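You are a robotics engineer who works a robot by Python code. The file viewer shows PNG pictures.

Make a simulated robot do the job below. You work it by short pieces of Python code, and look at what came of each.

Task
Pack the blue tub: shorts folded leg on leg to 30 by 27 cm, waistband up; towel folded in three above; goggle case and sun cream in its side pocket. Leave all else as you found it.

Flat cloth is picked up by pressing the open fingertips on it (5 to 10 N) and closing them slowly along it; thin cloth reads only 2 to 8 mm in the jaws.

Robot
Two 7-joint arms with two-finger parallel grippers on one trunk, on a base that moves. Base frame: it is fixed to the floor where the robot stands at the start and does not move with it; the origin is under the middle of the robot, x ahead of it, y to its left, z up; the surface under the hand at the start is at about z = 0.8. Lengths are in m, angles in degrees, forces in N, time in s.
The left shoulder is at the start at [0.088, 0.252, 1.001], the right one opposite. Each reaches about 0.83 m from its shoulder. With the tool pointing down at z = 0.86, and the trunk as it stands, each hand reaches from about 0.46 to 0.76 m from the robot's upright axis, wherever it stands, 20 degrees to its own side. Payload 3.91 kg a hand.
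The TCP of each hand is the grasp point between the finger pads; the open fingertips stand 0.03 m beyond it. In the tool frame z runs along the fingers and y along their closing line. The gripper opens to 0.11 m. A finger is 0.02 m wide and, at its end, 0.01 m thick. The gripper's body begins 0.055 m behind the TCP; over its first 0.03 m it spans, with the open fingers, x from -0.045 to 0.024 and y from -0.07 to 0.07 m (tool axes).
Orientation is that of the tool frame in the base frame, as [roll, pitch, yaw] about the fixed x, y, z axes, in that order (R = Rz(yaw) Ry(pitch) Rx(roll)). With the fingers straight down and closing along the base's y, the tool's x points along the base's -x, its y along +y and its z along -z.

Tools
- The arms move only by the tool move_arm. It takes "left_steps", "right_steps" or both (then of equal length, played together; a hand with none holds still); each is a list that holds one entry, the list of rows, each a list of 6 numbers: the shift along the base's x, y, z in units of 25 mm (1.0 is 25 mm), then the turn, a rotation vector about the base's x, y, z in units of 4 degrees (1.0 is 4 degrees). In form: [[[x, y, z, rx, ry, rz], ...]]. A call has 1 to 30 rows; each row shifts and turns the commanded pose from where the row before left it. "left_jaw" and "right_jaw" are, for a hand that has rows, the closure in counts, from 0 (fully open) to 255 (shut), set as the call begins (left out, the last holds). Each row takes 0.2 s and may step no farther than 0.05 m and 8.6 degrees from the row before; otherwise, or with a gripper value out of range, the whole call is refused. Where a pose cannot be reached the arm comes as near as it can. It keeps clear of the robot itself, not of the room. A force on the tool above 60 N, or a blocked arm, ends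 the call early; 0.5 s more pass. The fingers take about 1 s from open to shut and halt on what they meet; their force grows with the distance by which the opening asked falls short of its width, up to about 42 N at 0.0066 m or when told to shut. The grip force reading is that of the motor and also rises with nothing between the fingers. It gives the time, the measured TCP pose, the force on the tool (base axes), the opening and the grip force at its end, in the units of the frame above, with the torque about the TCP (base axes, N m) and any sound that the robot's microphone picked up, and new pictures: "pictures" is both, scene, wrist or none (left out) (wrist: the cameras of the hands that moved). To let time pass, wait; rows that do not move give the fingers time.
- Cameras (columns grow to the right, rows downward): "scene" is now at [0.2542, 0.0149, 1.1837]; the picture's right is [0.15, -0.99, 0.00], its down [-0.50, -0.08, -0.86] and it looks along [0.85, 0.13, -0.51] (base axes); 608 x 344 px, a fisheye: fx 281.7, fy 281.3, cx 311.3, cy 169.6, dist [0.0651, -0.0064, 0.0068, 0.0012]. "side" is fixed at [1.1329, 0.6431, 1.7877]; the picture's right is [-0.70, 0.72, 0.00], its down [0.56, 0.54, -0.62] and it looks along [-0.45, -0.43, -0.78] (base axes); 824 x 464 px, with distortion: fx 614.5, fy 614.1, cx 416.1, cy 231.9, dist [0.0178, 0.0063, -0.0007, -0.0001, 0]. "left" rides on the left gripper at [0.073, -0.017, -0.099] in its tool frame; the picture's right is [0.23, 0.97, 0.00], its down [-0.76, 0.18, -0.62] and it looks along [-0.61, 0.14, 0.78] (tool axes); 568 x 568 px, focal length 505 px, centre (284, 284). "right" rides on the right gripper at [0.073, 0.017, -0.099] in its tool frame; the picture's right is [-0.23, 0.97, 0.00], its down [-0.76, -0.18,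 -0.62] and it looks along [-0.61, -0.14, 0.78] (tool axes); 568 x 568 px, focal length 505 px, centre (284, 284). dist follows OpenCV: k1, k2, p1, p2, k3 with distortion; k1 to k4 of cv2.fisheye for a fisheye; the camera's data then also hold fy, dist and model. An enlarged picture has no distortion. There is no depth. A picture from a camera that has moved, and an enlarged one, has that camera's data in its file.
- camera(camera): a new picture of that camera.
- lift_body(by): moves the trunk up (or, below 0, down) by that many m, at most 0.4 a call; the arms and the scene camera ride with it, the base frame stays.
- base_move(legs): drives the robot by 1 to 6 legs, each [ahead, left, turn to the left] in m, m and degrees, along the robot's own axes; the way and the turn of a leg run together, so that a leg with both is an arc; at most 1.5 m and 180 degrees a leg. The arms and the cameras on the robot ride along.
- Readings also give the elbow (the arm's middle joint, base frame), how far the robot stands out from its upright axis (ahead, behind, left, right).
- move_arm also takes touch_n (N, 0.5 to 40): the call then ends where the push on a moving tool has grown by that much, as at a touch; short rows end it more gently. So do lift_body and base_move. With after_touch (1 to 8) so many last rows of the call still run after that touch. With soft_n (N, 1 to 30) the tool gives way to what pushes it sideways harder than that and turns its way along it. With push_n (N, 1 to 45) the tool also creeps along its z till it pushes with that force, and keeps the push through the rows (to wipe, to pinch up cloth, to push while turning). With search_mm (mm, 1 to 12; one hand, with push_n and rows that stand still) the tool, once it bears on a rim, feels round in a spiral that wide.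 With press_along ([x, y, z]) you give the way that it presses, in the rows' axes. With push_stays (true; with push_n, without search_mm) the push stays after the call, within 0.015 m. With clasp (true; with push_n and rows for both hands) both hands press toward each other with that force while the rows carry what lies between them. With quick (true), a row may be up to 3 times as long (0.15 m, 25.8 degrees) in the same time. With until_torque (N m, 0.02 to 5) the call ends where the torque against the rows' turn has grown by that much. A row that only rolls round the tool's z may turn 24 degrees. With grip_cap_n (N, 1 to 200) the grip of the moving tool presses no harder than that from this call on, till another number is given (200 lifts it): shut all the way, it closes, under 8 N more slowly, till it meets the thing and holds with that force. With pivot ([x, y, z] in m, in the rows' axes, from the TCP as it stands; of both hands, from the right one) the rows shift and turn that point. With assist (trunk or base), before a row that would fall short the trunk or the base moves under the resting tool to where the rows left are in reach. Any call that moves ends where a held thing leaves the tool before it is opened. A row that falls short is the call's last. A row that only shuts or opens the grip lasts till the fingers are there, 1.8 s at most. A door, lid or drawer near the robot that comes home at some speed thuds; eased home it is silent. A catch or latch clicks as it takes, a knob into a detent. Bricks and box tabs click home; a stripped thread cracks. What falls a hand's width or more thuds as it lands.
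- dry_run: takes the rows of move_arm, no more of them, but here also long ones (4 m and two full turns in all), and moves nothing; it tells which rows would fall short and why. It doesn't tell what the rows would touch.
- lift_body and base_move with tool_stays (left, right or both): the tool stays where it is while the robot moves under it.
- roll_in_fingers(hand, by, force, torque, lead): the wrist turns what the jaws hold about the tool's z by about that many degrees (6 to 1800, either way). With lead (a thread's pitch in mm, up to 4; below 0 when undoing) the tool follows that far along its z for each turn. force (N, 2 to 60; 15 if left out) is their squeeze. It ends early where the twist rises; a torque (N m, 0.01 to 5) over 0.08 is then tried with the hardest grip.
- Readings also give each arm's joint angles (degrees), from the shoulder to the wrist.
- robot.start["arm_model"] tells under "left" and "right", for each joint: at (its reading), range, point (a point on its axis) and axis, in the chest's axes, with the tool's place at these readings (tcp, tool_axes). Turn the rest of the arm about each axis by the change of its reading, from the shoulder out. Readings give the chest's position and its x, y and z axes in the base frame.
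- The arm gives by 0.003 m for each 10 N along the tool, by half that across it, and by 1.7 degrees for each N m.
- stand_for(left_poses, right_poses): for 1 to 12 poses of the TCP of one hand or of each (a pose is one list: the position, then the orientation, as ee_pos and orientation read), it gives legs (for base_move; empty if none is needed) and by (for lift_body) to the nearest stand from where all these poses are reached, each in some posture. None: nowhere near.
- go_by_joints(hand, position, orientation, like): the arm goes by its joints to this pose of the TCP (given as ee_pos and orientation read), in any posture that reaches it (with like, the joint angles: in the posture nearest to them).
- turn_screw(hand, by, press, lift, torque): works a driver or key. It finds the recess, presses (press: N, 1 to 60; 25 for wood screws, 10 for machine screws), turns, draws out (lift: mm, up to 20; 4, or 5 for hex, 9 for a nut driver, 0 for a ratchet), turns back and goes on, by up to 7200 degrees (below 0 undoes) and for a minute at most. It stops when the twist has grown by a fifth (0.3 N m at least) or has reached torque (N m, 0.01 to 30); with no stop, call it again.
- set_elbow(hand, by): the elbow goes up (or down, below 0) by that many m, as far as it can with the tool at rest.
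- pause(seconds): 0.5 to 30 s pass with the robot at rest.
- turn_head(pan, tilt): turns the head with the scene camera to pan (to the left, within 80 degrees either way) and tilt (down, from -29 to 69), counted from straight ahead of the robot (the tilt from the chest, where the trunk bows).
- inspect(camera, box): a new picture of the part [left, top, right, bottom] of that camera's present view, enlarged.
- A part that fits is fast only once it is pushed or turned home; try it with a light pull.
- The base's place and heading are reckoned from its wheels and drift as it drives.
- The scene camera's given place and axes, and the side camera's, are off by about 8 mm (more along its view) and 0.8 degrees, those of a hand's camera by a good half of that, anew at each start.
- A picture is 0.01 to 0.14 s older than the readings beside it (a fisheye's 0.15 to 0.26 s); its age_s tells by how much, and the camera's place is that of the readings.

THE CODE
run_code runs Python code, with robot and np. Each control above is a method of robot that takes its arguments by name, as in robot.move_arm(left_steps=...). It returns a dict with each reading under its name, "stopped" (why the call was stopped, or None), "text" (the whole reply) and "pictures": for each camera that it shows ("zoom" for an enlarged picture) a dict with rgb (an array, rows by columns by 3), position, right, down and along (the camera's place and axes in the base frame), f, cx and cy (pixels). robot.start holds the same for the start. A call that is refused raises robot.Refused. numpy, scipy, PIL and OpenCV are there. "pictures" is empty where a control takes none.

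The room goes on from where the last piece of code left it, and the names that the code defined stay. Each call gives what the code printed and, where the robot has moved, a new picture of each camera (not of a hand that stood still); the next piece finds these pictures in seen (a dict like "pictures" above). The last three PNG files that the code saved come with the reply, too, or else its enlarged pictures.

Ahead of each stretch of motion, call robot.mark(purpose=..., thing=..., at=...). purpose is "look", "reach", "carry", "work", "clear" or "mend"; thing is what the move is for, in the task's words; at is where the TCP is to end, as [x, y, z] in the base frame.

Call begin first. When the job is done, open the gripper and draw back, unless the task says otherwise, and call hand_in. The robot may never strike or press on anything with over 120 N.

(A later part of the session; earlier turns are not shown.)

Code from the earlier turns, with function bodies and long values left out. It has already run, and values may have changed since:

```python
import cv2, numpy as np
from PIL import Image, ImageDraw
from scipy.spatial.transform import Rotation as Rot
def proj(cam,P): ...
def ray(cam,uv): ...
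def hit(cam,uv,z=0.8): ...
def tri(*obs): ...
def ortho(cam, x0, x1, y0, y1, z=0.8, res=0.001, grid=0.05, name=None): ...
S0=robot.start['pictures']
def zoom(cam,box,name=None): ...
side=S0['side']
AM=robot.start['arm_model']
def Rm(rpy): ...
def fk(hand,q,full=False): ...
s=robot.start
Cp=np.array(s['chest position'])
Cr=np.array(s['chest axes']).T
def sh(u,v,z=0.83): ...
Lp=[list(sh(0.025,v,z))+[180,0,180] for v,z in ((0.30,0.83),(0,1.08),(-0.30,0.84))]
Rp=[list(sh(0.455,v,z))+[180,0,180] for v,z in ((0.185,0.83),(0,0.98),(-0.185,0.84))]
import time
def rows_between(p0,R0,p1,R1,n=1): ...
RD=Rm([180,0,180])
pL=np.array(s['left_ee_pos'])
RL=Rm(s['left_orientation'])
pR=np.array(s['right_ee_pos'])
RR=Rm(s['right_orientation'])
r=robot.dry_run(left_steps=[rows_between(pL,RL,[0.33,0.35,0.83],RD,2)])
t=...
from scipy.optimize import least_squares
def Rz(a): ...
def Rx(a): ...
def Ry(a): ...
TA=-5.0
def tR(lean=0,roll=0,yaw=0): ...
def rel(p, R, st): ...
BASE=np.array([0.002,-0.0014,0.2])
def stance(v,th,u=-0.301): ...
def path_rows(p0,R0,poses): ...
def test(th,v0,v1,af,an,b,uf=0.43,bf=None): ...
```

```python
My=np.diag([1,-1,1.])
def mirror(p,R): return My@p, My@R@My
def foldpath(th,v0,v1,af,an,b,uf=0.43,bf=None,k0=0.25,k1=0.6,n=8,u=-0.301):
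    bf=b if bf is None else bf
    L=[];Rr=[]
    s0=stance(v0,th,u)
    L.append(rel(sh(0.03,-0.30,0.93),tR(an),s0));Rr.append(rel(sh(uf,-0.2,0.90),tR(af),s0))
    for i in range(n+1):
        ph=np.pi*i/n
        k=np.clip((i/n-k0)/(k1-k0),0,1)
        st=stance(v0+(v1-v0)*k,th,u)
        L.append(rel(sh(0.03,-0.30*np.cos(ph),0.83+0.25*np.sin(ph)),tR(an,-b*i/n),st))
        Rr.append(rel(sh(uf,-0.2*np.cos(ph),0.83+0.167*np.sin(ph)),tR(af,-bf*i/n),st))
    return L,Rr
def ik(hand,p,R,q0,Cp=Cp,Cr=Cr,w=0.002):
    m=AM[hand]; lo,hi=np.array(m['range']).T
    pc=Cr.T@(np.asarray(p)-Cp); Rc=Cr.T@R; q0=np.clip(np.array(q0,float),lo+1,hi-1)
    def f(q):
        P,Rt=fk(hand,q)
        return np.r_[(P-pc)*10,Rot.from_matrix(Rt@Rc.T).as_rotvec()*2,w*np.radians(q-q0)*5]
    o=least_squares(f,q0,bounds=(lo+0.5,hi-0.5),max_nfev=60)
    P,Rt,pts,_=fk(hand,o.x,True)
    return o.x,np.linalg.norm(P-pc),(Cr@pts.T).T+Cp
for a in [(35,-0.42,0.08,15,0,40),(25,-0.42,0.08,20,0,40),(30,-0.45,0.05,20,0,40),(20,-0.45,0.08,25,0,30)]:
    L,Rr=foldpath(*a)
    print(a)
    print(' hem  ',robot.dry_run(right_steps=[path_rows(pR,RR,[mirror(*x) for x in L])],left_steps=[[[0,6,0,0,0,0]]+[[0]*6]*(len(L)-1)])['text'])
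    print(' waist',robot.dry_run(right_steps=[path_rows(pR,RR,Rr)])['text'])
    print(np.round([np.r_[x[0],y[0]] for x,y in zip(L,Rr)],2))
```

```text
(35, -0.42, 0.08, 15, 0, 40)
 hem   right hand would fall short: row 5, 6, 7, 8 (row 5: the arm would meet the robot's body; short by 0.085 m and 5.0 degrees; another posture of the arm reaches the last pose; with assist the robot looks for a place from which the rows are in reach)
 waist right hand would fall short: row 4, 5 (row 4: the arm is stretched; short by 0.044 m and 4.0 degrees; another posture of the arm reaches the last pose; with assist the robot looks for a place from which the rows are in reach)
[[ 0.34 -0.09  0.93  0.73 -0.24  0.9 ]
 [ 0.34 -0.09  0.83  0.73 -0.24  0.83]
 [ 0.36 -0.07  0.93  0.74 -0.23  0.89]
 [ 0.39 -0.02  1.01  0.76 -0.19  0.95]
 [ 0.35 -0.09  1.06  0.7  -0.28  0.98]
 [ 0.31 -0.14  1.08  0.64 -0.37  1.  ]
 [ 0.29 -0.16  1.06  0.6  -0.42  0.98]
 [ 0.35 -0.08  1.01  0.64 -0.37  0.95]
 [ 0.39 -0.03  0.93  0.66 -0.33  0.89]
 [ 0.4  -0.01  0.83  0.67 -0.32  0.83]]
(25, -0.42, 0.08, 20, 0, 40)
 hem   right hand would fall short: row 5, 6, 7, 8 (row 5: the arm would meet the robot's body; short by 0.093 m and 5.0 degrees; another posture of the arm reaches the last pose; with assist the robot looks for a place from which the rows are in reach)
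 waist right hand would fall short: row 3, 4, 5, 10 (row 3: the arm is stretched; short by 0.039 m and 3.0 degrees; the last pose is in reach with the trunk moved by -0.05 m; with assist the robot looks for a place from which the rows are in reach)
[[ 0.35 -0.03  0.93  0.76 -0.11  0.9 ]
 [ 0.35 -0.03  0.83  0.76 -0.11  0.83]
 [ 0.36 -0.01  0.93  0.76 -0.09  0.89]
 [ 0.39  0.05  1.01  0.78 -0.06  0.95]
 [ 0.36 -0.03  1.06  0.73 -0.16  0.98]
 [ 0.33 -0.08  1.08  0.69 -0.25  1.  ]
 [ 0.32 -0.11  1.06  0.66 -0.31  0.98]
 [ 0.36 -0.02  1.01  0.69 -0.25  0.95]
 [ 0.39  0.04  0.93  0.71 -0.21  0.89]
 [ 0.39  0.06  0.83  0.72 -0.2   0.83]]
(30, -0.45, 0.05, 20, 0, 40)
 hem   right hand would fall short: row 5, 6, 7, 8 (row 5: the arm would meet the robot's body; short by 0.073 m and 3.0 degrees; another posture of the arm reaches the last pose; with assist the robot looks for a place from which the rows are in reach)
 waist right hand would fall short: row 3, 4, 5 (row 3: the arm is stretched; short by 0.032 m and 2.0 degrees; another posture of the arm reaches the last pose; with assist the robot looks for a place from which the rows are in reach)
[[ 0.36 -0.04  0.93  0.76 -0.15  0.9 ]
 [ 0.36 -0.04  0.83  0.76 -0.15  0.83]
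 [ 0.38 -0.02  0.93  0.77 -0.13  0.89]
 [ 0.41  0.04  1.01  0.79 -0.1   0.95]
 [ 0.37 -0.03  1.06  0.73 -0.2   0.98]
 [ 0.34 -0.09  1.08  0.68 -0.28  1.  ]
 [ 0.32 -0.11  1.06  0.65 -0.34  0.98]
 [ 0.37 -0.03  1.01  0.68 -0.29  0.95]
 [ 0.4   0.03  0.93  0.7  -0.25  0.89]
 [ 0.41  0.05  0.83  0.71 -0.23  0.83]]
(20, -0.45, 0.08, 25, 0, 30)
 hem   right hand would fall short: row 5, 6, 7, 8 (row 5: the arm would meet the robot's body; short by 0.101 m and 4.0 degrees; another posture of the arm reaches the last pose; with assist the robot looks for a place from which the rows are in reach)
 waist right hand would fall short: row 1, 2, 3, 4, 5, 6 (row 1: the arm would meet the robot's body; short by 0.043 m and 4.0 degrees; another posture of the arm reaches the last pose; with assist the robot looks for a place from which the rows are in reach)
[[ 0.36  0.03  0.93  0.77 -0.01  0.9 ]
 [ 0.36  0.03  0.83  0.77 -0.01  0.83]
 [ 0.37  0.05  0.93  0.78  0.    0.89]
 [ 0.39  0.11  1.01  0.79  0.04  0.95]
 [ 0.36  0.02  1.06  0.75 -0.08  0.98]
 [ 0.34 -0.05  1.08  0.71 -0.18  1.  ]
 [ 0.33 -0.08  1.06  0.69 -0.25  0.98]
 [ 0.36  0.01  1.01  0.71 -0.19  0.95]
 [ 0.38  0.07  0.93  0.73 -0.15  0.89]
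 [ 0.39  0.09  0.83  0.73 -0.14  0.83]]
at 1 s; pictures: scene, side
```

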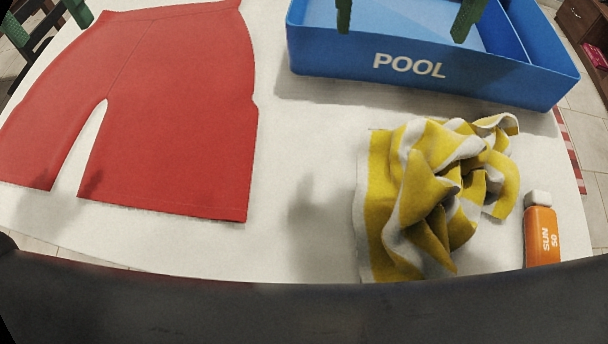

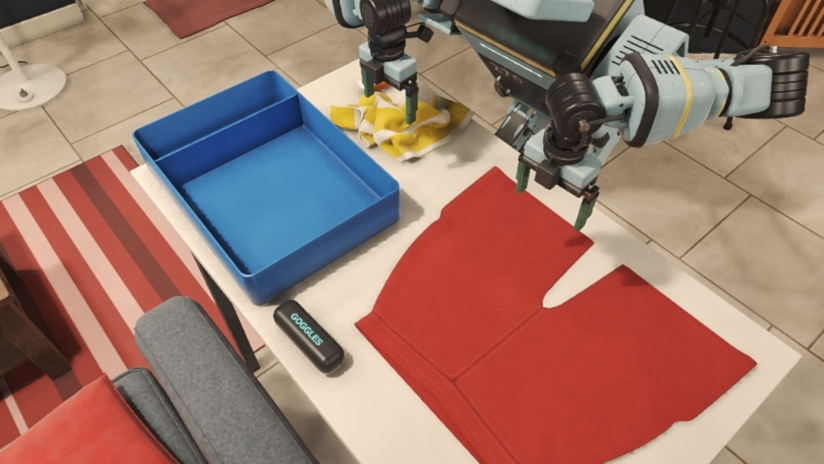

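```python
def tcp_of(tip,R): return np.asarray(tip)-0.03*R[:,2]
def carry_with(p,R,s0,s1):
    Rb=Rz(s1[2]-s0[2]); return Rb@(p-[s0[0],s0[1],0])+[s1[0],s1[1],0], Rb@R
def uv_of(p):
    d=np.asarray(p)[:2]-[0.339,0.401]; a=np.radians(TA)
    return np.array([d[0]*np.cos(a)+d[1]*np.sin(a),-d[0]*np.sin(a)+d[1]*np.cos(a),p[2]])
def P(u,v,z,lean=0,roll=0,yaw=0):
    R=tR(lean,roll,yaw); return tcp_of(sh(u,v,z),R),R
def plan(thA,vA,thB,vB,thC,vC,af,an,yawL,b=35,show=False):
    A,B,C=stance(vA,thA),stance(vB,thB),stance(vC,thC)
    L=[rel(*P(0.03,-0.295,0.88,an,0,yawL),A),rel(*P(0.03,-0.295,0.80,an,0,yawL),A),rel(*P(0.035,-0.23,0.89,an,0,yawL),A)]
    Rr=[rel(*P(0.43,-0.2,0.87,af),A),rel(*P(0.43,-0.2,0.80,af),A),rel(*P(0.43,-0.17,0.85,af+3),A)]
    l=P(0.05,-0.08,0.96,an,-10,yawL); r=P(0.43,-0.13,0.89,af+8)
    L.append(rel(*l,A));Rr.append(rel(*r,A))
    l=carry_with(*l,A,B); r=carry_with(*r,A,B)
    if show: print('after drive',uv_of(l[0]+0.03*l[1][:,2]).round(3),uv_of(r[0]+0.03*r[1][:,2]).round(3))
    L.append(rel(*l,C));Rr.append(rel(*r,C))
    L.append(rel(*P(0.035,0.25,0.90,an,-b*0.8,yawL),C));Rr.append(rel(*P(0.43,0.17,0.86,af,-b*0.6),C))
    L.append(rel(*P(0.03,0.30,0.815,an,-b,yawL),C));Rr.append(rel(*P(0.43,0.205,0.815,af,-b),C))
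    return L,Rr
for a in [(30,-0.45,33,-0.22,45,-0.04,20,-15,0),(30,-0.45,33,-0.22,45,-0.04,20,-15,179),(35,-0.45,35,-0.2,40,-0.04,20,-10,0),(40,-0.45,40,-0.2,45,-0.05,15,-10,0),(40,-0.45,40,-0.2,45,-0.05,15,-10,179)]:
    L,Rr=plan(*a,show=True)
    print(a)
    print(' hem  ',robot.dry_run(right_steps=[path_rows(pR,RR,[mirror(*x) for x in L])],left_steps=[[[0,6,0,0,0,0]]+[[0]*6]*(len(L)-1)])['text'])
    print(' waist',robot.dry_run(right_steps=[path_rows(pR,RR,Rr)])['text'])
    print(np.round([np.r_[x[0],y[0]] for x,y in zip(L,Rr)],2))
```

```text
after drive [0.03  0.168 0.96 ] [0.412 0.138 0.89 ]
(30, -0.45, 33, -0.22, 45, -0.04, 20, -15, 0)
 hem   every row is in reach
 waist right hand would fall short: row 4 (row 4: the arm is stretched; short by 0.044 m and 3.0 degrees; another posture of the arm reaches the last pose; with assist the robot looks for a place from which the rows are in reach)
[[ 0.37 -0.04  0.91  0.75 -0.14  0.9 ]
 [ 0.37 -0.04  0.83  0.75 -0.14  0.83]
 [ 0.41  0.02  0.92  0.77 -0.12  0.88]
 [ 0.5   0.15  0.99  0.78 -0.08  0.92]
 [ 0.39 -0.09  0.99  0.62 -0.37  0.92]
 [ 0.46 -0.03  0.93  0.67 -0.35  0.89]
 [ 0.49  0.01  0.84  0.7  -0.32  0.84]]
after drive [0.03  0.168 0.96 ] [0.412 0.138 0.89 ]
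(30, -0.45, 33, -0.22, 45, -0.04, 20, -15, 179)
 hem   every row is in reach
 waist right hand would fall short: row 4 (row 4: the arm is stretched; short by 0.044 m and 3.0 degrees; another posture of the arm reaches the last pose; with assist the robot looks for a place from which the rows are in reach)
[[ 0.37 -0.04  0.91  0.75 -0.14  0.9 ]
 [ 0.37 -0.04  0.83  0.75 -0.14  0.83]
 [ 0.41  0.02  0.92  0.77 -0.12  0.88]
 [ 0.5   0.15  0.99  0.78 -0.08  0.92]
 [ 0.39 -0.09  0.99  0.62 -0.37  0.92]
 [ 0.46 -0.03  0.93  0.67 -0.35  0.89]
 [ 0.49  0.01  0.84  0.7  -0.32  0.84]]
after drive [0.05 0.17 0.96] [0.43 0.12 0.89]
(35, -0.45, 35, -0.2, 40, -0.04, 20, -10, 0)
 hem   every row is in reach
 waist right hand would fall short: row 7 (row 7: the arm is stretched; short by 0.018 m and 4.0 degrees; the last pose is in reach with the trunk moved by -0.1 m; with assist the robot looks for a place from which the rows are in reach)
[[ 0.37 -0.07  0.91  0.74 -0.21  0.9 ]
 [ 0.37 -0.07  0.83  0.74 -0.21  0.83]
 [ 0.41 -0.02  0.92  0.75 -0.18  0.88]
 [ 0.51  0.1   0.99  0.77 -0.15  0.92]
 [ 0.41 -0.06  0.99  0.66 -0.34  0.92]
 [ 0.46  0.01  0.93  0.7  -0.29  0.89]
 [ 0.49  0.06  0.84  0.72 -0.26  0.84]]
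after drive [0.05 0.17 0.96] [0.43 0.12 0.89]
(40, -0.45, 40, -0.2, 45, -0.05, 15, -10, 0)
 hem   every row is in reach
 waist right hand would fall short: row 7 (row 7: the arm is stretched; short by 0.018 m and 4.0 degrees; the last pose is in reach with the trunk moved by -0.1 m; with assist the robot looks for a place from which the rows are in reach)
[[ 0.36 -0.1   0.91  0.72 -0.27  0.9 ]
 [ 0.36 -0.1   0.83  0.72 -0.27  0.83]
 [ 0.4  -0.05  0.92  0.74 -0.25  0.88]
 [ 0.52  0.06  0.99  0.76 -0.22  0.92]
 [ 0.41 -0.09  0.99  0.63 -0.39  0.92]
 [ 0.47 -0.02  0.93  0.68 -0.35  0.89]
 [ 0.5   0.02  0.84  0.71 -0.32  0.84]]
after drive [0.05 0.17 0.96] [0.43 0.12 0.89]
(40, -0.45, 40, -0.2, 45, -0.05, 15, -10, 179)
 hem   every row is in reach
 waist right hand would fall short: row 7 (row 7: the arm is stretched; short by 0.018 m and 4.0 degrees; the last pose is in reach with the trunk moved by -0.1 m; with assist the robot looks for a place from which the rows are in reach)
[[ 0.36 -0.1   0.91  0.72 -0.27  0.9 ]
 [ 0.36 -0.1   0.83  0.72 -0.27  0.83]
 [ 0.4  -0.05  0.92  0.74 -0.25  0.88]
 [ 0.52  0.06  0.99  0.76 -0.22  0.92]
 [ 0.41 -0.09  0.99  0.63 -0.39  0.92]
 [ 0.47 -0.02  0.93  0.68 -0.35  0.89]
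 [ 0.5   0.02  0.84  0.71 -0.32  0.84]]
at 1 s; pictures: scene, side
```

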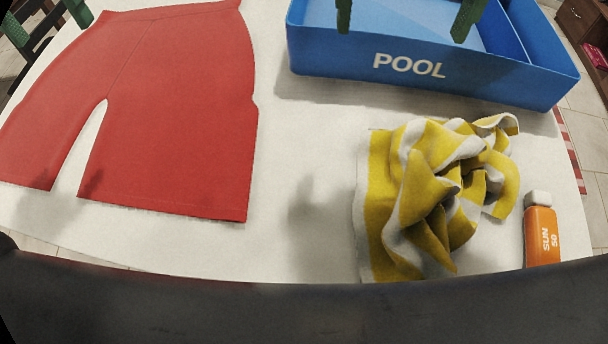

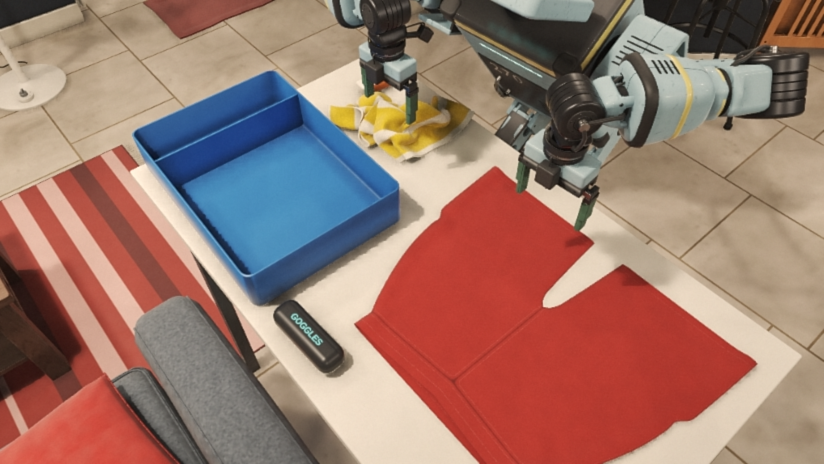

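```python
ST=dict(robot.start); 
def upd(r):
    global ST,BASE,Cp,Cr
    for k,v in r.items():
        if k not in ('pictures','text'): ST[k]=v
    BASE=np.array(ST['robot x, y, heading'],float)
    Cp=np.array(ST['chest position']);Cr=np.array(ST['chest axes']).T
    return r
def pose(h): return np.array(ST[h+'_ee_pos'],float),Rm(ST[h+'_orientation'])
def tip(h):
    p,R=pose(h); return p+0.03*R[:,2]
def rep(r=None,j=False):
    if r is not None and r.get('stopped'): print('STOPPED:',r['stopped'])
    if r is not None:
        for k in r:
            if k not in robot.start and k not in('pictures',): print('  ',k,':',r[k])
    print('t',ST['time_s'],'base',ST['robot x, y, heading'],'chest',ST['chest position'])
    for h in('left','right'):
        print(' ',h,'tcp',ST[h+'_ee_pos'],ST[h+'_orientation'],'tip uv',uv_of(tip(h)).round(4),'F',ST[h+'_wrist_force'],'w',ST[h+'_width'],'g',ST[h+'_gripper_force'], ST[h+'_joint angles'] if j else '')
def rpy(R): return Rot.from_matrix(R).as_euler('xyz',degrees=True)
from scipy.spatial.transform import Slerp
from scipy.interpolate import PchipInterpolator, CubicSpline
def build(wps,step=0.035,rstep=7.0,n=None,ease=True):
    # wps: dict hand -> list of (tcp,R); same count for both hands; smooth path through them
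    hands=list(wps); K=len(wps[hands[0]])
    full={h:[pose(h)]+list(wps[h]) for h in hands}
    seg=np.zeros(K)
    for h in hands:
        for i in range(K):
            d=np.linalg.norm(np.asarray(full[h][i+1][0])-full[h][i][0])/step
            a=np.degrees(Rot.from_matrix(full[h][i+1][1]@full[h][i][1].T).magnitude())/rstep
            seg[i]=max(seg[i],d,a,1e-3)
    T=np.r_[0,np.cumsum(seg)]
    N=n or int(np.ceil(T[-1]))+(1 if ease and T[-1]>2 else 0)
    while True:
        x=np.linspace(0,1,N+1)
        if ease and N>3:
            w=np.ones(N); w[0]=w[-1]=0.55; x=np.r_[0,np.cumsum(w)]/w.sum()
        ts=np.clip(x*T[-1],0,T[-1]); out={}; ok=True
        for h in hands:
            Pp=PchipInterpolator(T,np.array([p for p,_ in full[h]]))(ts) if K>1 else np.array([full[h][0][0]+(np.asarray(full[h][1][0])-full[h][0][0])*k for k in x])
            Rs=Slerp(T,Rot.from_matrix(np.array([R for _,R in full[h]])))(ts).as_matrix()
            rows=path_rows(Pp[0],Rs[0],list(zip(Pp[1:],Rs[1:])))
            a=np.array(rows)
            if np.linalg.norm(a[:,:3],axis=1).max()>1.97 or np.linalg.norm(a[:,3:],axis=1).max()>2.13: ok=False
            out[h]=rows
        if ok: return out
        N+=1
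def dry(wps,**k):
    rows=build(wps,**k)
    if len(next(iter(rows.values())))>30:
        rows={h:path_rows(*pose(h),wps[h]) for h in wps}
    t=robot.dry_run(**{h+'_steps':[rows[h]] for h in rows})['text']; return t
def move(wps,step=0.035,rstep=7.0,n=None,ease=True,check=True,quiet=False,**kw):
    rows=build(wps,step,rstep,n,ease)
    N=len(next(iter(rows.values())))
    if check and N<=30:
        t=robot.dry_run(**{h+'_steps':[rows[h]] for h in rows})['text']
        if 'every row' not in t: print('NOT MOVED:',t); return None
    for i in range(0,N,30):
        r=upd(robot.move_arm(**{h+'_steps':[rows[h][i:i+30]] for h in rows},**kw))
        if r['stopped']: break
    if not quiet: rep(r)
    return r
def jaw(w): return int(round(255*(1-w/0.11)))
robot.mark(purpose='reach',thing='shorts',at=list(sh(0.43,-0.2,0.83)))
r=upd(robot.base_move(legs=[[0.0,0.0,27.5]])); rep(r,True); print(ST['stands out'])
```

```text
t 3.3 base [-0.0014, -0.002, 28.1] chest [0.063, 0.0334, 1.0125]
  left tcp [0.2729, 0.5053, 1.0202] [180.0, 0.4, -151.8] tip uv [-0.0748  0.0983  0.9902] F [0.2, 0.1, 0.2] w 0.1099 g 0.0 [6.1, 130.9, 45.5, 102.7, 125.4, -89.4, 38.5]
  right tcp [0.4473, 0.1436, 0.9925] [179.7, -0.1, -151.7] tip uv [ 0.1302 -0.2469  0.9625] F [0.0, 0.1, 0.1] w 0.1099 g 0.1 [149.6, 26.7, -87.6, 102.2, -66.0, 97.6, -102.5]
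[0.53, 0.32, 0.57, 0.44]
at 3 s; pictures: scene, right, left, side
```

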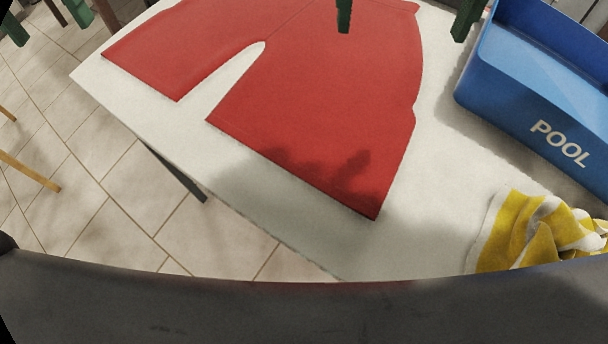

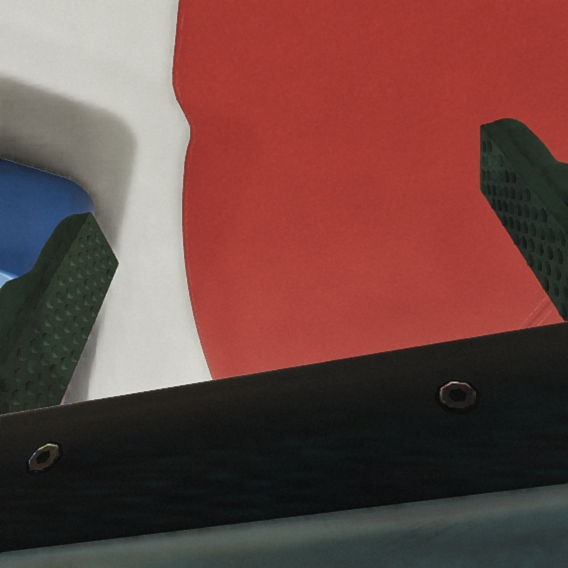

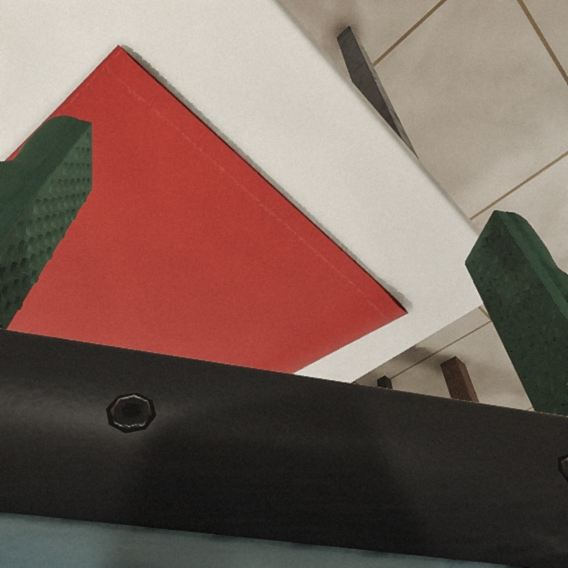

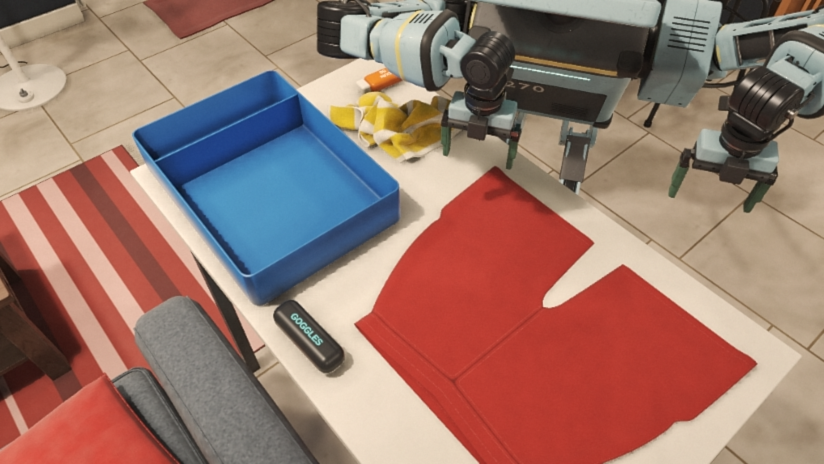

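```python
def ortT(cam,u0,u1,v0,v1,z=0.8,res=0.001,grid=0.05,name=None):
    us=np.arange(u1,u0,-res); vs=np.arange(v1,v0,-res)
    U,V=np.meshgrid(us,vs,indexing='ij'); a=np.radians(TA)
    Pw=np.stack([0.339+U*np.cos(a)-V*np.sin(a),0.401+U*np.sin(a)+V*np.cos(a),np.full_like(U,z)],-1)
    uv=proj(cam,Pw).astype(np.float32)
    im=cv2.remap(np.ascontiguousarray(cam['rgb']),uv[...,0],uv[...,1],cv2.INTER_CUBIC)
    if grid:
        ov=im.copy()
        gu=np.arange(np.ceil(u0/grid-1e-6)*grid,u1,grid); gv=np.arange(np.ceil(v0/grid-1e-6)*grid,v1,grid)
        for x in gu:
            r=int(round((u1-x)/res)); cv2.line(ov,(0,r),(im.shape[1],r),(0,0,0),1)
        for y in gv:
            c=int(round((v1-y)/res)); cv2.line(ov,(c,0),(c,im.shape[0]),(0,0,0),1)
        im=cv2.addWeighted(ov,0.25,im,0.75,0)
        for x in gu:
            r=int(round((u1-x)/res)); cv2.putText(im,'%.2f'%x,(2,r-2),0,0.4,(0,200,0),1)
        for y in gv:
            c=int(round((v1-y)/res)); cv2.putText(im,'%.2f'%y,(c-14,12),0,0.36,(0,200,0),1)
    if name: Image.fromarray(im).save(name)
    return im
S1=dict(seen)
print('leg',uv_of(hit(S1['left'],(345,33),0)),uv_of(hit(S1['scene'],(205,200),0)))
for n,c,uv in (('Lin',S1['left'],(119,45)),('Lout',S1['left'],(408,314)),('Lin',S1['side'],(623,264)),('Lout',S1['side'],(757,364)),('Lin',S1['scene'],(178,101)),('Lout',S1['scene'],(102,54)),('Rout',S1['scene'],(375,219)),('Rout',S1['side'],(497,166)),('Rin',S1['scene'],(206,119)),('crotch',S0['left'],(366,145)),('notch',S1['right'],(190,128))):
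    print(n,uv_of(hit(c,uv,0.805)).round(3))
a=[ortT(S1[c],-0.1,0.55,-0.4,0.4,z=0.805,res=0.00125) for c in ('side','scene','left','right')]
Image.fromarray(np.vstack([np.hstack(a[:2]),np.hstack(a[2:])])).save('o1.png')
```

```text
leg [-0.04392273  0.30465147  0.        ] [-0.03783811  0.3059619   0.        ]
Lin [-0.005  0.031  0.805]
Lout [-0.004  0.32   0.805]
Lin [0.001 0.043 0.805]
Lout [0.    0.326 0.805]
Lin [0.003 0.027 0.805]
Lout [0.003 0.31  0.805]
Rout [ 0.004 -0.322  0.805]
Rout [-0.005 -0.308  0.805]
Rin [ 0.002 -0.042  0.805]
crotch [ 0.188 -0.002  0.805]
notch [ 0.183 -0.286  0.805]
at 3 s; pictures: o1.png
```

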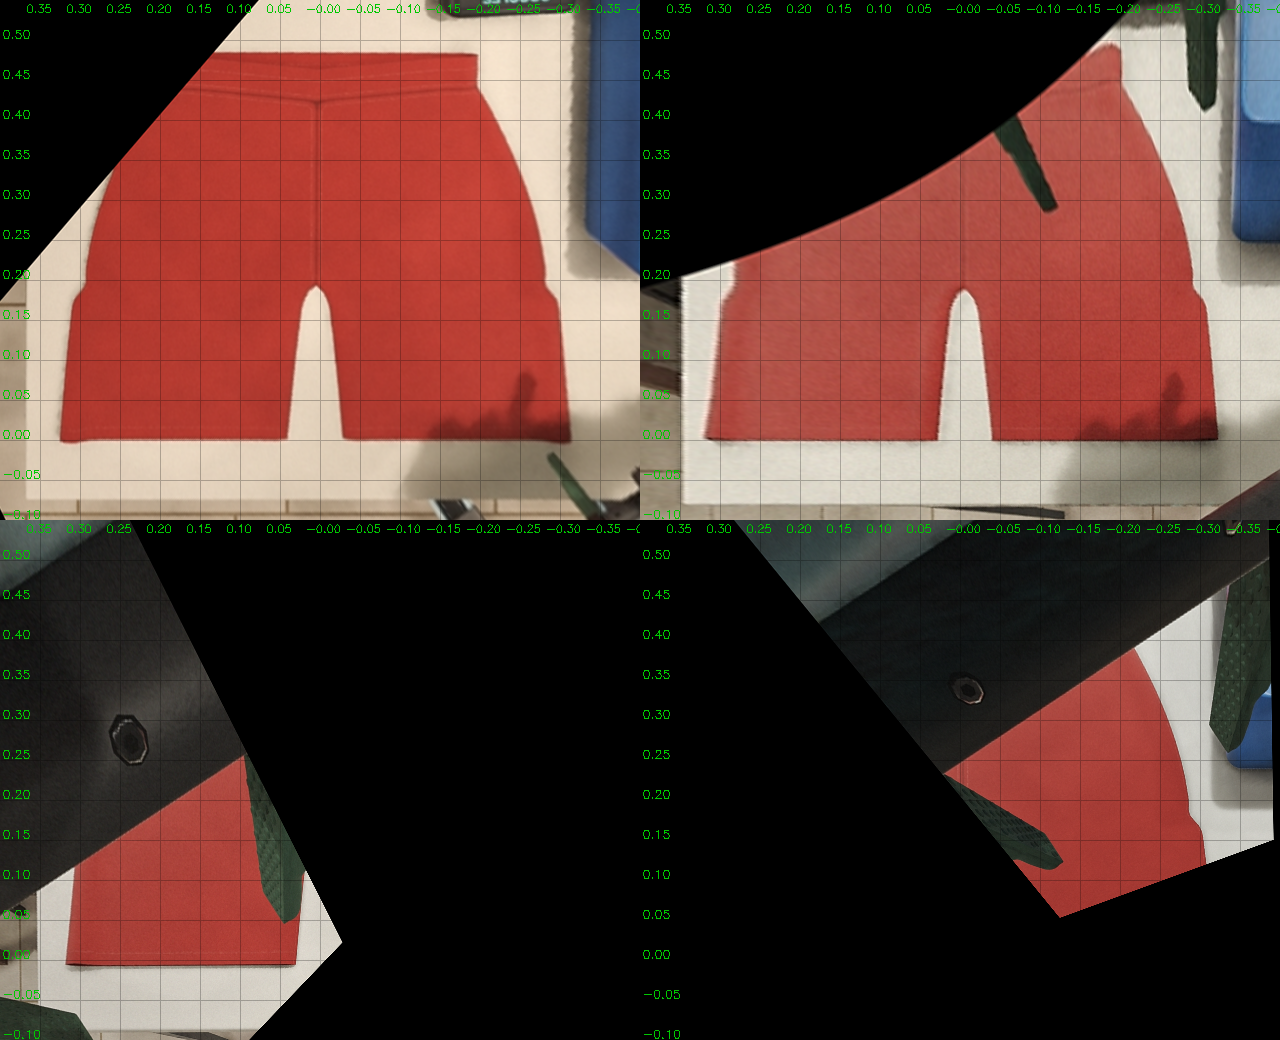

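```python
robot.mark(purpose='reach',thing='shorts waist corner',at=list(P(0.45,-0.172,0.805,24)[0]))
print(dry({'right':[P(0.44,-0.172,0.86,24),P(0.45,-0.172,0.80,24),P(0.45,-0.15,0.85,28),P(0.445,-0.11,0.89,34)]}))
r=move({'right':[P(0.44,-0.172,0.86,24)]},right_jaw=jaw(0.046))
rep(None,True)
pl,Rl=P(0.03,-0.285,0.89,-10)
q0=ST['left_joint angles']
for like in ([150,27,-88,102,110,-95,60],[130,20,-70,102,110,-95,60],[165,40,-100,102,110,-95,60]):
    q,e,pts=ik('left',pl,Rl,like); print(q.round(0),round(e,4),pts[3].round(2),pts[5].round(2))
```

```text
every row is in reach
   right joints allow a turn about the tool's z of : [280.0, -60.0]
t 5.9 base [-0.0015, -0.002, 28.1] chest [0.0628, 0.0336, 1.0125]
  left tcp [0.2726, 0.5055, 1.0202] [180.0, 0.4, -151.8] tip uv [-0.0751  0.0984  0.9902] F [-0.1, 0.1, 0.5] w 0.1099 g 0.1 
  right tcp [0.7498, 0.1918, 0.887] [180.0, 23.9, 175.2] tip uv [ 0.4396 -0.1726  0.8596] F [-0.6, 0.0, -0.3] w 0.0459 g 0.0 
t 5.9 base [-0.0015, -0.002, 28.1] chest [0.0628, 0.0336, 1.0125]
  left tcp [0.2726, 0.5055, 1.0202] [180.0, 0.4, -151.8] tip uv [-0.0751  0.0984  0.9902] F [-0.1, 0.1, 0.5] w 0.1099 g 0.1 [6.1, 131.0, 45.5, 102.6, 125.4, -89.5, 38.5]
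  right tcp [0.7498, 0.1918, 0.887] [180.0, 23.9, 175.2] tip uv [ 0.4396 -0.1726  0.8596] F [-0.6, 0.0, -0.3] w 0.0459 g 0.0 [135.8, 11.3, -101.7, 46.1, -98.3, 80.8, -111.6]
[148.  35. -92. 126. 121. -89.  85.] 0.0 [0.36 0.42 1.11] [0.38 0.11 1.11]
[ 134.   34.  -78.  126.  116. -100.   91.] 0.0 [0.38 0.41 1.05] [0.38 0.11 1.11]
[ 157.   34. -102.  126.  124.  -82.   81.] 0.0 [0.34 0.41 1.15] [0.38 0.11 1.11]
at 6 s; pictures: scene, right, side
```

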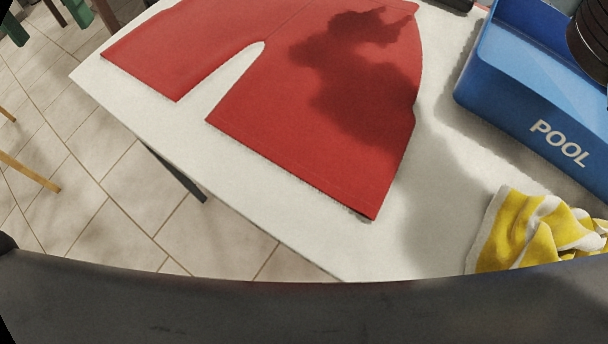

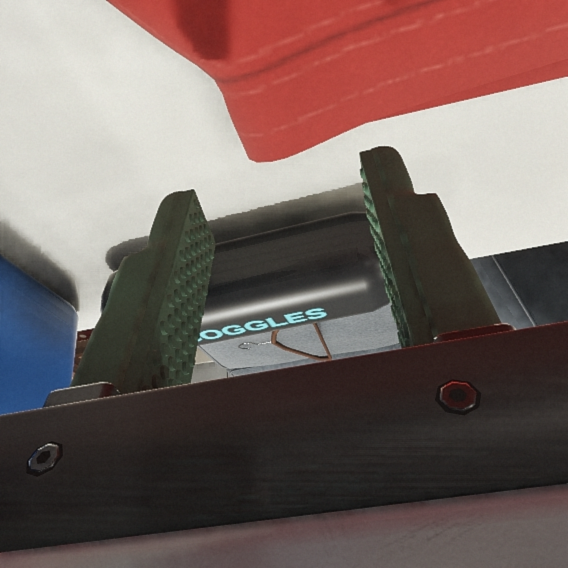

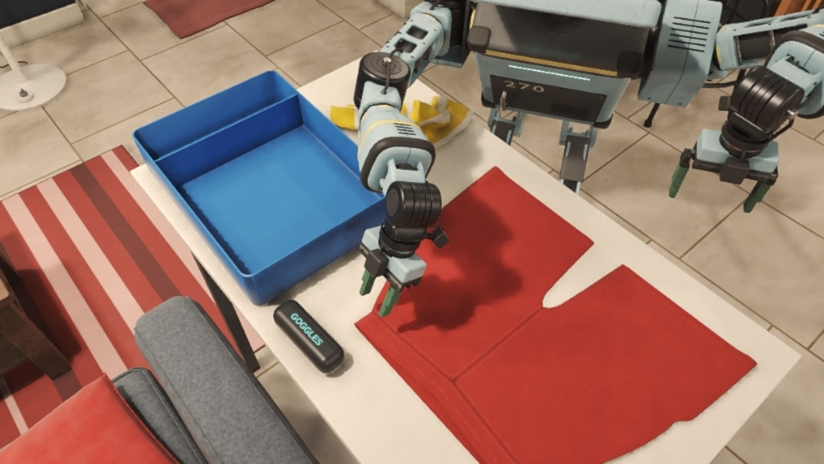

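```python
S2=dict(seen)
print(uv_of(hit(S2['right'],(252,160),0.812)),uv_of(hit(S2['right'],(218,80),0.806)))
q1,e,pts=ik('left',pl,Rl,[140,30,-85,120,118,-95,85]);print(q1.round(0))
for k in np.linspace(0,1,9):
    q=np.array(q0)+(q1-q0)*k; Pp,Rt,pts,_=fk('left',q,True)
    print((Cp+Cr@Pp).round(2),(Cr@Rt[:,2]).round(2),(Cp+Cr@pts[3]).round(2))
```

```text
[ 0.46786494 -0.18818737  0.812     ] [ 0.43327568 -0.19031003  0.806     ]
[141.  35. -85. 126. 118. -94.  88.]
[0.27 0.51 1.02] [ 0.  0. -1.] [-0.04  0.54  1.19]
[0.2  0.56 1.02] [ 0.09 -0.06 -0.99] [-0.12  0.54  1.16]
[0.16 0.58 0.99] [ 0.18 -0.18 -0.97] [-0.17  0.55  1.11]
[0.16 0.56 0.95] [ 0.25 -0.34 -0.91] [-0.18  0.56  1.04]
[0.19 0.52 0.92] [ 0.25 -0.49 -0.84] [-0.15  0.58  0.98]
[0.23 0.45 0.91] [ 0.17 -0.58 -0.8 ] [-0.08  0.59  0.95]
[0.26 0.37 0.92] [ 0.03 -0.55 -0.83] [-0.    0.59  0.96]
[0.26 0.3  0.93] [-0.1  -0.38 -0.92] [0.07 0.58 1.  ]
[0.25 0.27 0.92] [-0.16 -0.07 -0.98] [0.13 0.54 1.08]
at 6 s; pictures: none, as the robot has not moved
```

```python
def ik(hand,p,R,q0,w=0.002):
    m=AM[hand]; lo,hi=np.array(m['range']).T
    pc=Cr.T@(np.asarray(p)-Cp); Rc=Cr.T@R; q0=np.clip(np.array(q0,float),lo+1,hi-1)
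    def f(q):
        P_,Rt=fk(hand,q)
        return np.r_[(P_-pc)*10,Rot.from_matrix(Rt@Rc.T).as_rotvec()*2,w*np.radians(q-q0)*5]
    o=least_squares(f,q0,bounds=(lo+0.5,hi-0.5),max_nfev=60)
    P_,Rt,pts,_=fk(hand,o.x,True)
    return o.x,np.linalg.norm(P_-pc),(Cr@pts.T).T+Cp
for like in ([140,30,-85,120,118,-95,85],[150,10,-90,110,90,-95,85],[160,15,-105,110,90,-85,85]):
    q1,e,pts=ik('left',pl,Rl,like);print(q1.round(0),round(e,4),pts[3].round(2),pts[5].round(2))
q1,e,pts=ik('left',pl,Rl,[150,10,-90,110,90,-95,85])
for k in np.linspace(0,1,9):
    q=np.array(q0)+(q1-q0)*k; Pp,Rt,pts,_=fk('left',q,True)
    print((Cp+Cr@Pp).round(2),(Cr@Rt[:,2]).round(2),(Cp+Cr@pts[3]).round(2))
def showtips(h,cam,name=None):
    p,R=pose(h); w=ST[h+'_width']; im=cv2.resize(cam['rgb'],None,fx=2,fy=2,interpolation=cv2.INTER_CUBIC)
    im=(255*(im/255.)**0.6).astype(np.uint8)
    for sy in(-1,1):
        for sx in(-1,1):
            uv=proj(cam,p+R@[0.01*sx,sy*w/2,0.03]); cv2.circle(im,(int(uv[0]*2),int(uv[1]*2)),3,(255,255,0),-1)
    if name: Image.fromarray(im[150:700]).save(name)
showtips('right',S2['right'],'z1.png')
showtips('left',robot.camera(camera='left')['pictures']['left'],'z2.png')
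```

```text
[140.   0. -85.  99. 114. -97.  67.] 0.0 [0.26 0.39 1.08] [0.38 0.11 1.11]
[137.   0. -83.  99. 112. -99.  68.] 0.0 [0.26 0.39 1.07] [0.38 0.11 1.11]
[145.   1. -90.  99. 118. -91.  64.] 0.0 [0.25 0.39 1.11] [0.38 0.11 1.11]
[0.27 0.51 1.02] [ 0.  0. -1.] [-0.04  0.54  1.19]
[0.2  0.58 1.01] [ 0.14 -0.11 -0.98] [-0.13  0.55  1.14]
[0.16 0.61 0.97] [ 0.28 -0.29 -0.92] [-0.17  0.57  1.06]
[0.18 0.59 0.91] [ 0.36 -0.49 -0.8 ] [-0.16  0.57  0.97]
[0.25 0.53 0.88] [ 0.31 -0.67 -0.67] [-0.09  0.58  0.9 ]
[0.33 0.42 0.89] [ 0.14 -0.76 -0.63] [0.02 0.57 0.88]
[0.37 0.3  0.92] [-0.07 -0.69 -0.72] [0.13 0.54 0.91]
[0.37 0.19 0.93] [-0.21 -0.42 -0.88] [0.21 0.48 0.99]
[0.35 0.11 0.92] [-0.17  0.02 -0.98] [0.26 0.39 1.07]
at 6 s; pictures: z1.png, z2.png
```

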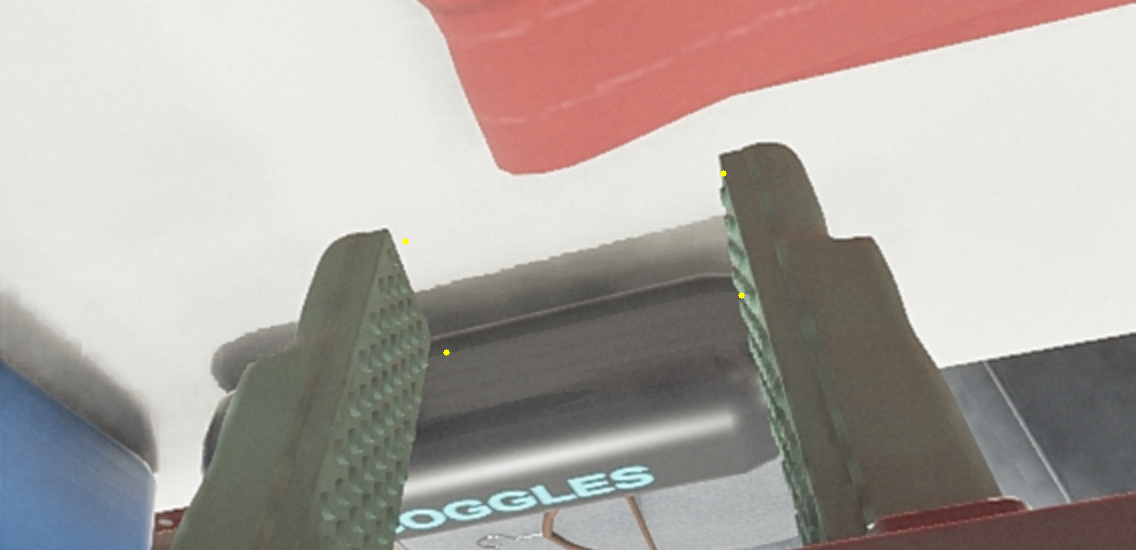

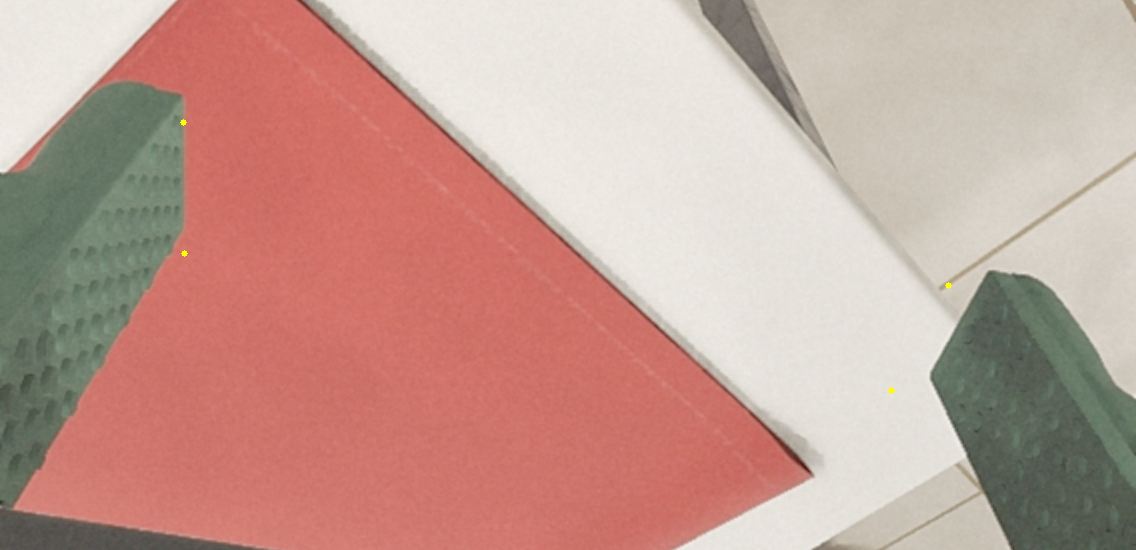

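```python
print(hit(S1['scene'],(55,188),0),hit(S1['side'],(648,125),0))
pl,Rl=P(0.03,-0.285,0.90,-10)
q1,e,pts=ik('left',pl,Rl,[145,1,-90,99,118,-91,64])
robot.mark(purpose='reach',thing='shorts hem corner',at=list(P(0.03,-0.285,0.805,-10)[0]))
r=upd(robot.go_by_joints(hand='left',position=list(map(float,pl)),orientation=list(map(float,rpy(Rl))),like=list(map(float,q1)))); rep(r,True)
```

```text
[-0.09362362  1.5724148   0.        ] [-1.01314129 -0.04576365  0.        ]
t 12.0 base [-0.0015, -0.002, 28.1] chest [0.0631, 0.0337, 1.0117]
  left tcp [0.349, 0.114, 0.9294] [-179.9, -9.9, 174.8] tip uv [ 0.0298 -0.2851  0.8998] F [0.3, 0.2, -0.2] w 0.1099 g 0.0 [143.5, 0.7, -86.8, 98.3, 117.1, -94.8, 65.3]
  right tcp [0.75, 0.1923, 0.8875] [179.9, 23.9, 175.2] tip uv [ 0.4398 -0.172   0.8601] F [0.0, -0.2, -0.2] w 0.0459 g 0.0 [136.0, 11.3, -101.7, 46.0, -98.3, 80.8, -111.7]
at 12 s; pictures: scene, left, side
```

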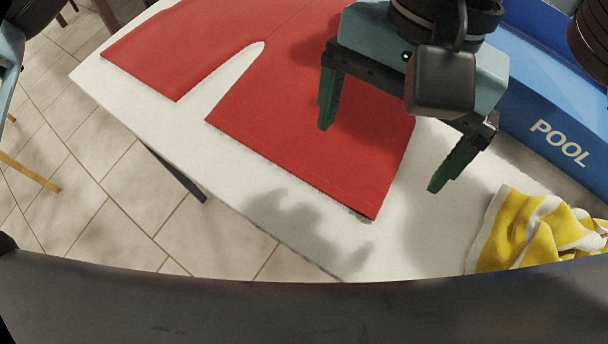

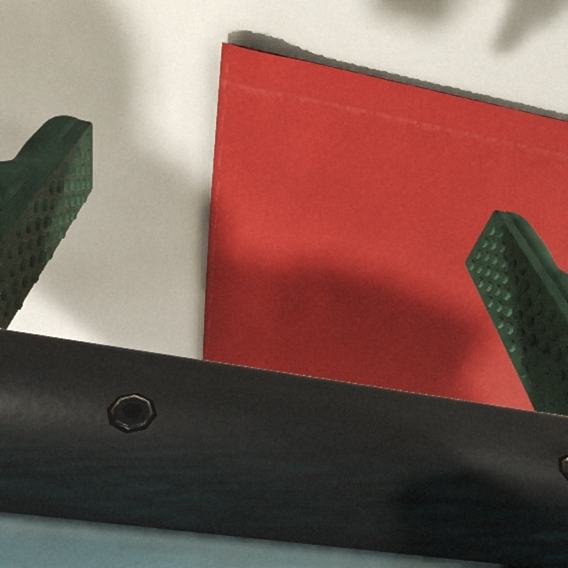

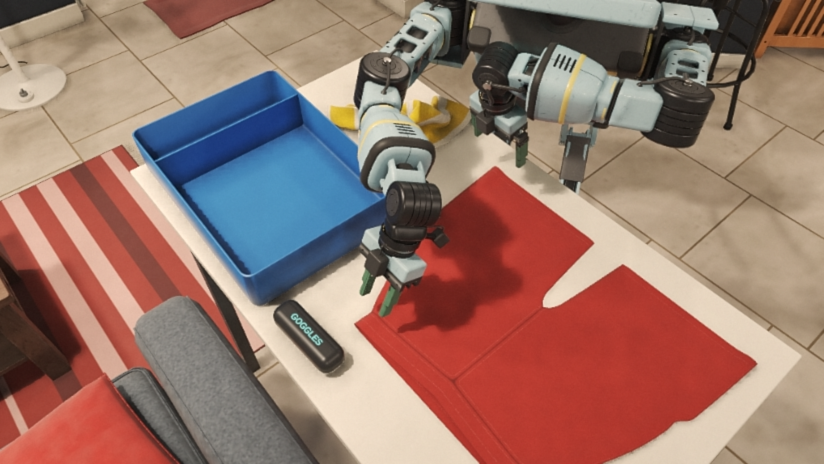

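```python
S3=dict(seen)
for z in (0.795,0.80,0.805,0.81): print(z,uv_of(hit(S3['left'],(222,43),z)).round(4),uv_of(hit(S3['left'],(204,360),z)).round(4),'| right',uv_of(hit(S2['right'],(252,160),z)).round(4),uv_of(hit(S2['right'],(218,80),z)).round(4))
p,res=tri((S3['left'],(222,43)),(S3['scene'],(375,219)),(S3['side'],(497,166))); print(uv_of(p),res)
a=[ortT(S2['right'],0.35,0.55,-0.28,-0.05,z=0.805,res=0.0005,grid=0.02),ortT(S3['left'],-0.05,0.15,-0.38,-0.15,z=0.805,res=0.0005,grid=0.02)]
Image.fromarray(np.hstack(a)).save('o1.png')
def plan2(thB,vB,thC,vC,af,an,b=35,bf=30,show=True):
    A,B,C=BASE.copy(),stance(vB,thB),stance(vC,thC)
    L=[P(0.03,-0.285,0.80,an),P(0.035,-0.22,0.89,an)]
    Rr=[P(0.45,-0.17,0.80,af),P(0.45,-0.145,0.85,af+4)]
    l=P(0.055,-0.07,0.96,an,-10); r=P(0.445,-0.11,0.89,af+10)
    L.append(l);Rr.append(r)
    l=carry_with(*l,A,B); r=carry_with(*r,A,B)
    if show: print('after drive',uv_of(l[0]+0.03*l[1][:,2]).round(3),uv_of(r[0]+0.03*r[1][:,2]).round(3))
    L.append(rel(*l,C));Rr.append(rel(*r,C))
    L.append(rel(*P(0.035,0.25,0.90,an,-b*0.8),C));Rr.append(rel(*P(0.45,0.165,0.86,af+4,-bf*0.6),C))
    L.append(rel(*P(0.03,0.28,0.815,an,-b),C));Rr.append(rel(*P(0.45,0.18,0.815,af,-bf),C))
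    return L,Rr
for a in [(33,-0.22,33,0.0,24,-10),(33,-0.22,38,0.0,24,-10),(33,-0.22,33,0.04,24,-10),(33,-0.22,42,-0.02,24,-10)]:
    L,Rr=plan2(*a)
    print(a,robot.dry_run(left_steps=[path_rows(*pose('left'),L)],right_steps=[path_rows(*pose('right'),Rr)])['text'])
```

```text
0.795 [-0.0017 -0.3163  0.795 ] [ 0.1703 -0.299   0.795 ] | right [ 0.4863 -0.1921  0.795 ] [ 0.442  -0.1929  0.795 ]
0.8 [-0.0021 -0.316   0.8   ] [ 0.1664 -0.2991  0.8   ] | right [ 0.4809 -0.191   0.8   ] [ 0.4381 -0.1917  0.8   ]
0.805 [-0.0025 -0.3157  0.805 ] [ 0.1625 -0.2991  0.805 ] | right [ 0.4755 -0.1898  0.805 ] [ 0.4341 -0.1905  0.805 ]
0.81 [-0.0028 -0.3154  0.81  ] [ 0.1586 -0.2992  0.81  ] | right [ 0.47   -0.1886  0.81  ] [ 0.4301 -0.1894  0.81  ]
[-0.00183903 -0.31515956  0.807     ] [0.001  0.0078 0.0078]
Traceback (most recent call last):
  File "code17", line 5, in <module>
    Image.fromarray(np.hstack(a)).save('o1.png')
                    ~~~~~~~~~^^^
ValueError: all the input array dimensions except for the concatenation axis must match exactly, but along dimension 0, the array at index 0 has size 401 and the array at index 1 has size 400
at 12 s; pictures: none, as the robot has not moved
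```

```python
def hs(a):
    h=min(x.shape[0] for x in a); return np.hstack([x[:h] for x in a])
def vs_(a):
    w=min(x.shape[1] for x in a); return np.vstack([x[:,:w] for x in a])
Image.fromarray(hs(a)).save('o1.png')
def plan2(thB,vB,thC,vC,af,an,b=35,bf=30,show=True):
    A,B,C=BASE.copy(),stance(vB,thB),stance(vC,thC)
    L=[P(0.03,-0.285,0.80,an),P(0.035,-0.22,0.89,an)]
    Rr=[P(0.45,-0.17,0.80,af),P(0.45,-0.145,0.85,af+4)]
    l=P(0.055,-0.07,0.96,an,-10); r=P(0.445,-0.11,0.89,af+10)
    L.append(l);Rr.append(r)
    l=carry_with(*l,A,B); r=carry_with(*r,A,B)
    if show: print('after drive',uv_of(l[0]+0.03*l[1][:,2]).round(3),uv_of(r[0]+0.03*r[1][:,2]).round(3))
    L.append(rel(*l,C));Rr.append(rel(*r,C))
    L.append(rel(*P(0.035,0.25,0.90,an,-b*0.8),C));Rr.append(rel(*P(0.45,0.165,0.86,af+4,-bf*0.6),C))
    L.append(rel(*P(0.03,0.28,0.815,an,-b),C));Rr.append(rel(*P(0.45,0.18,0.815,af,-bf),C))
    return L,Rr
for a_ in [(33,-0.22,33,0.0,24,-10),(33,-0.22,38,0.0,24,-10),(33,-0.22,33,0.04,24,-10),(33,-0.22,42,-0.02,24,-10)]:
    L,Rr=plan2(*a_)
    print(a_,robot.dry_run(left_steps=[path_rows(*pose('left'),L)],right_steps=[path_rows(*pose('right'),Rr)])['text'])
```

```text
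after drive [0.059 0.141 0.96 ] [0.449 0.1   0.89 ]
(33, -0.22, 33, 0.0, 24, -10) every row is in reach
after drive [0.059 0.141 0.96 ] [0.449 0.1   0.89 ]
(33, -0.22, 38, 0.0, 24, -10) every row is in reach
after drive [0.059 0.141 0.96 ] [0.449 0.1   0.89 ]
(33, -0.22, 33, 0.04, 24, -10) every row is in reach
after drive [0.059 0.141 0.96 ] [0.449 0.1   0.89 ]
(33, -0.22, 42, -0.02, 24, -10) every row is in reach
at 12 s; pictures: scene, side, o1.png
```

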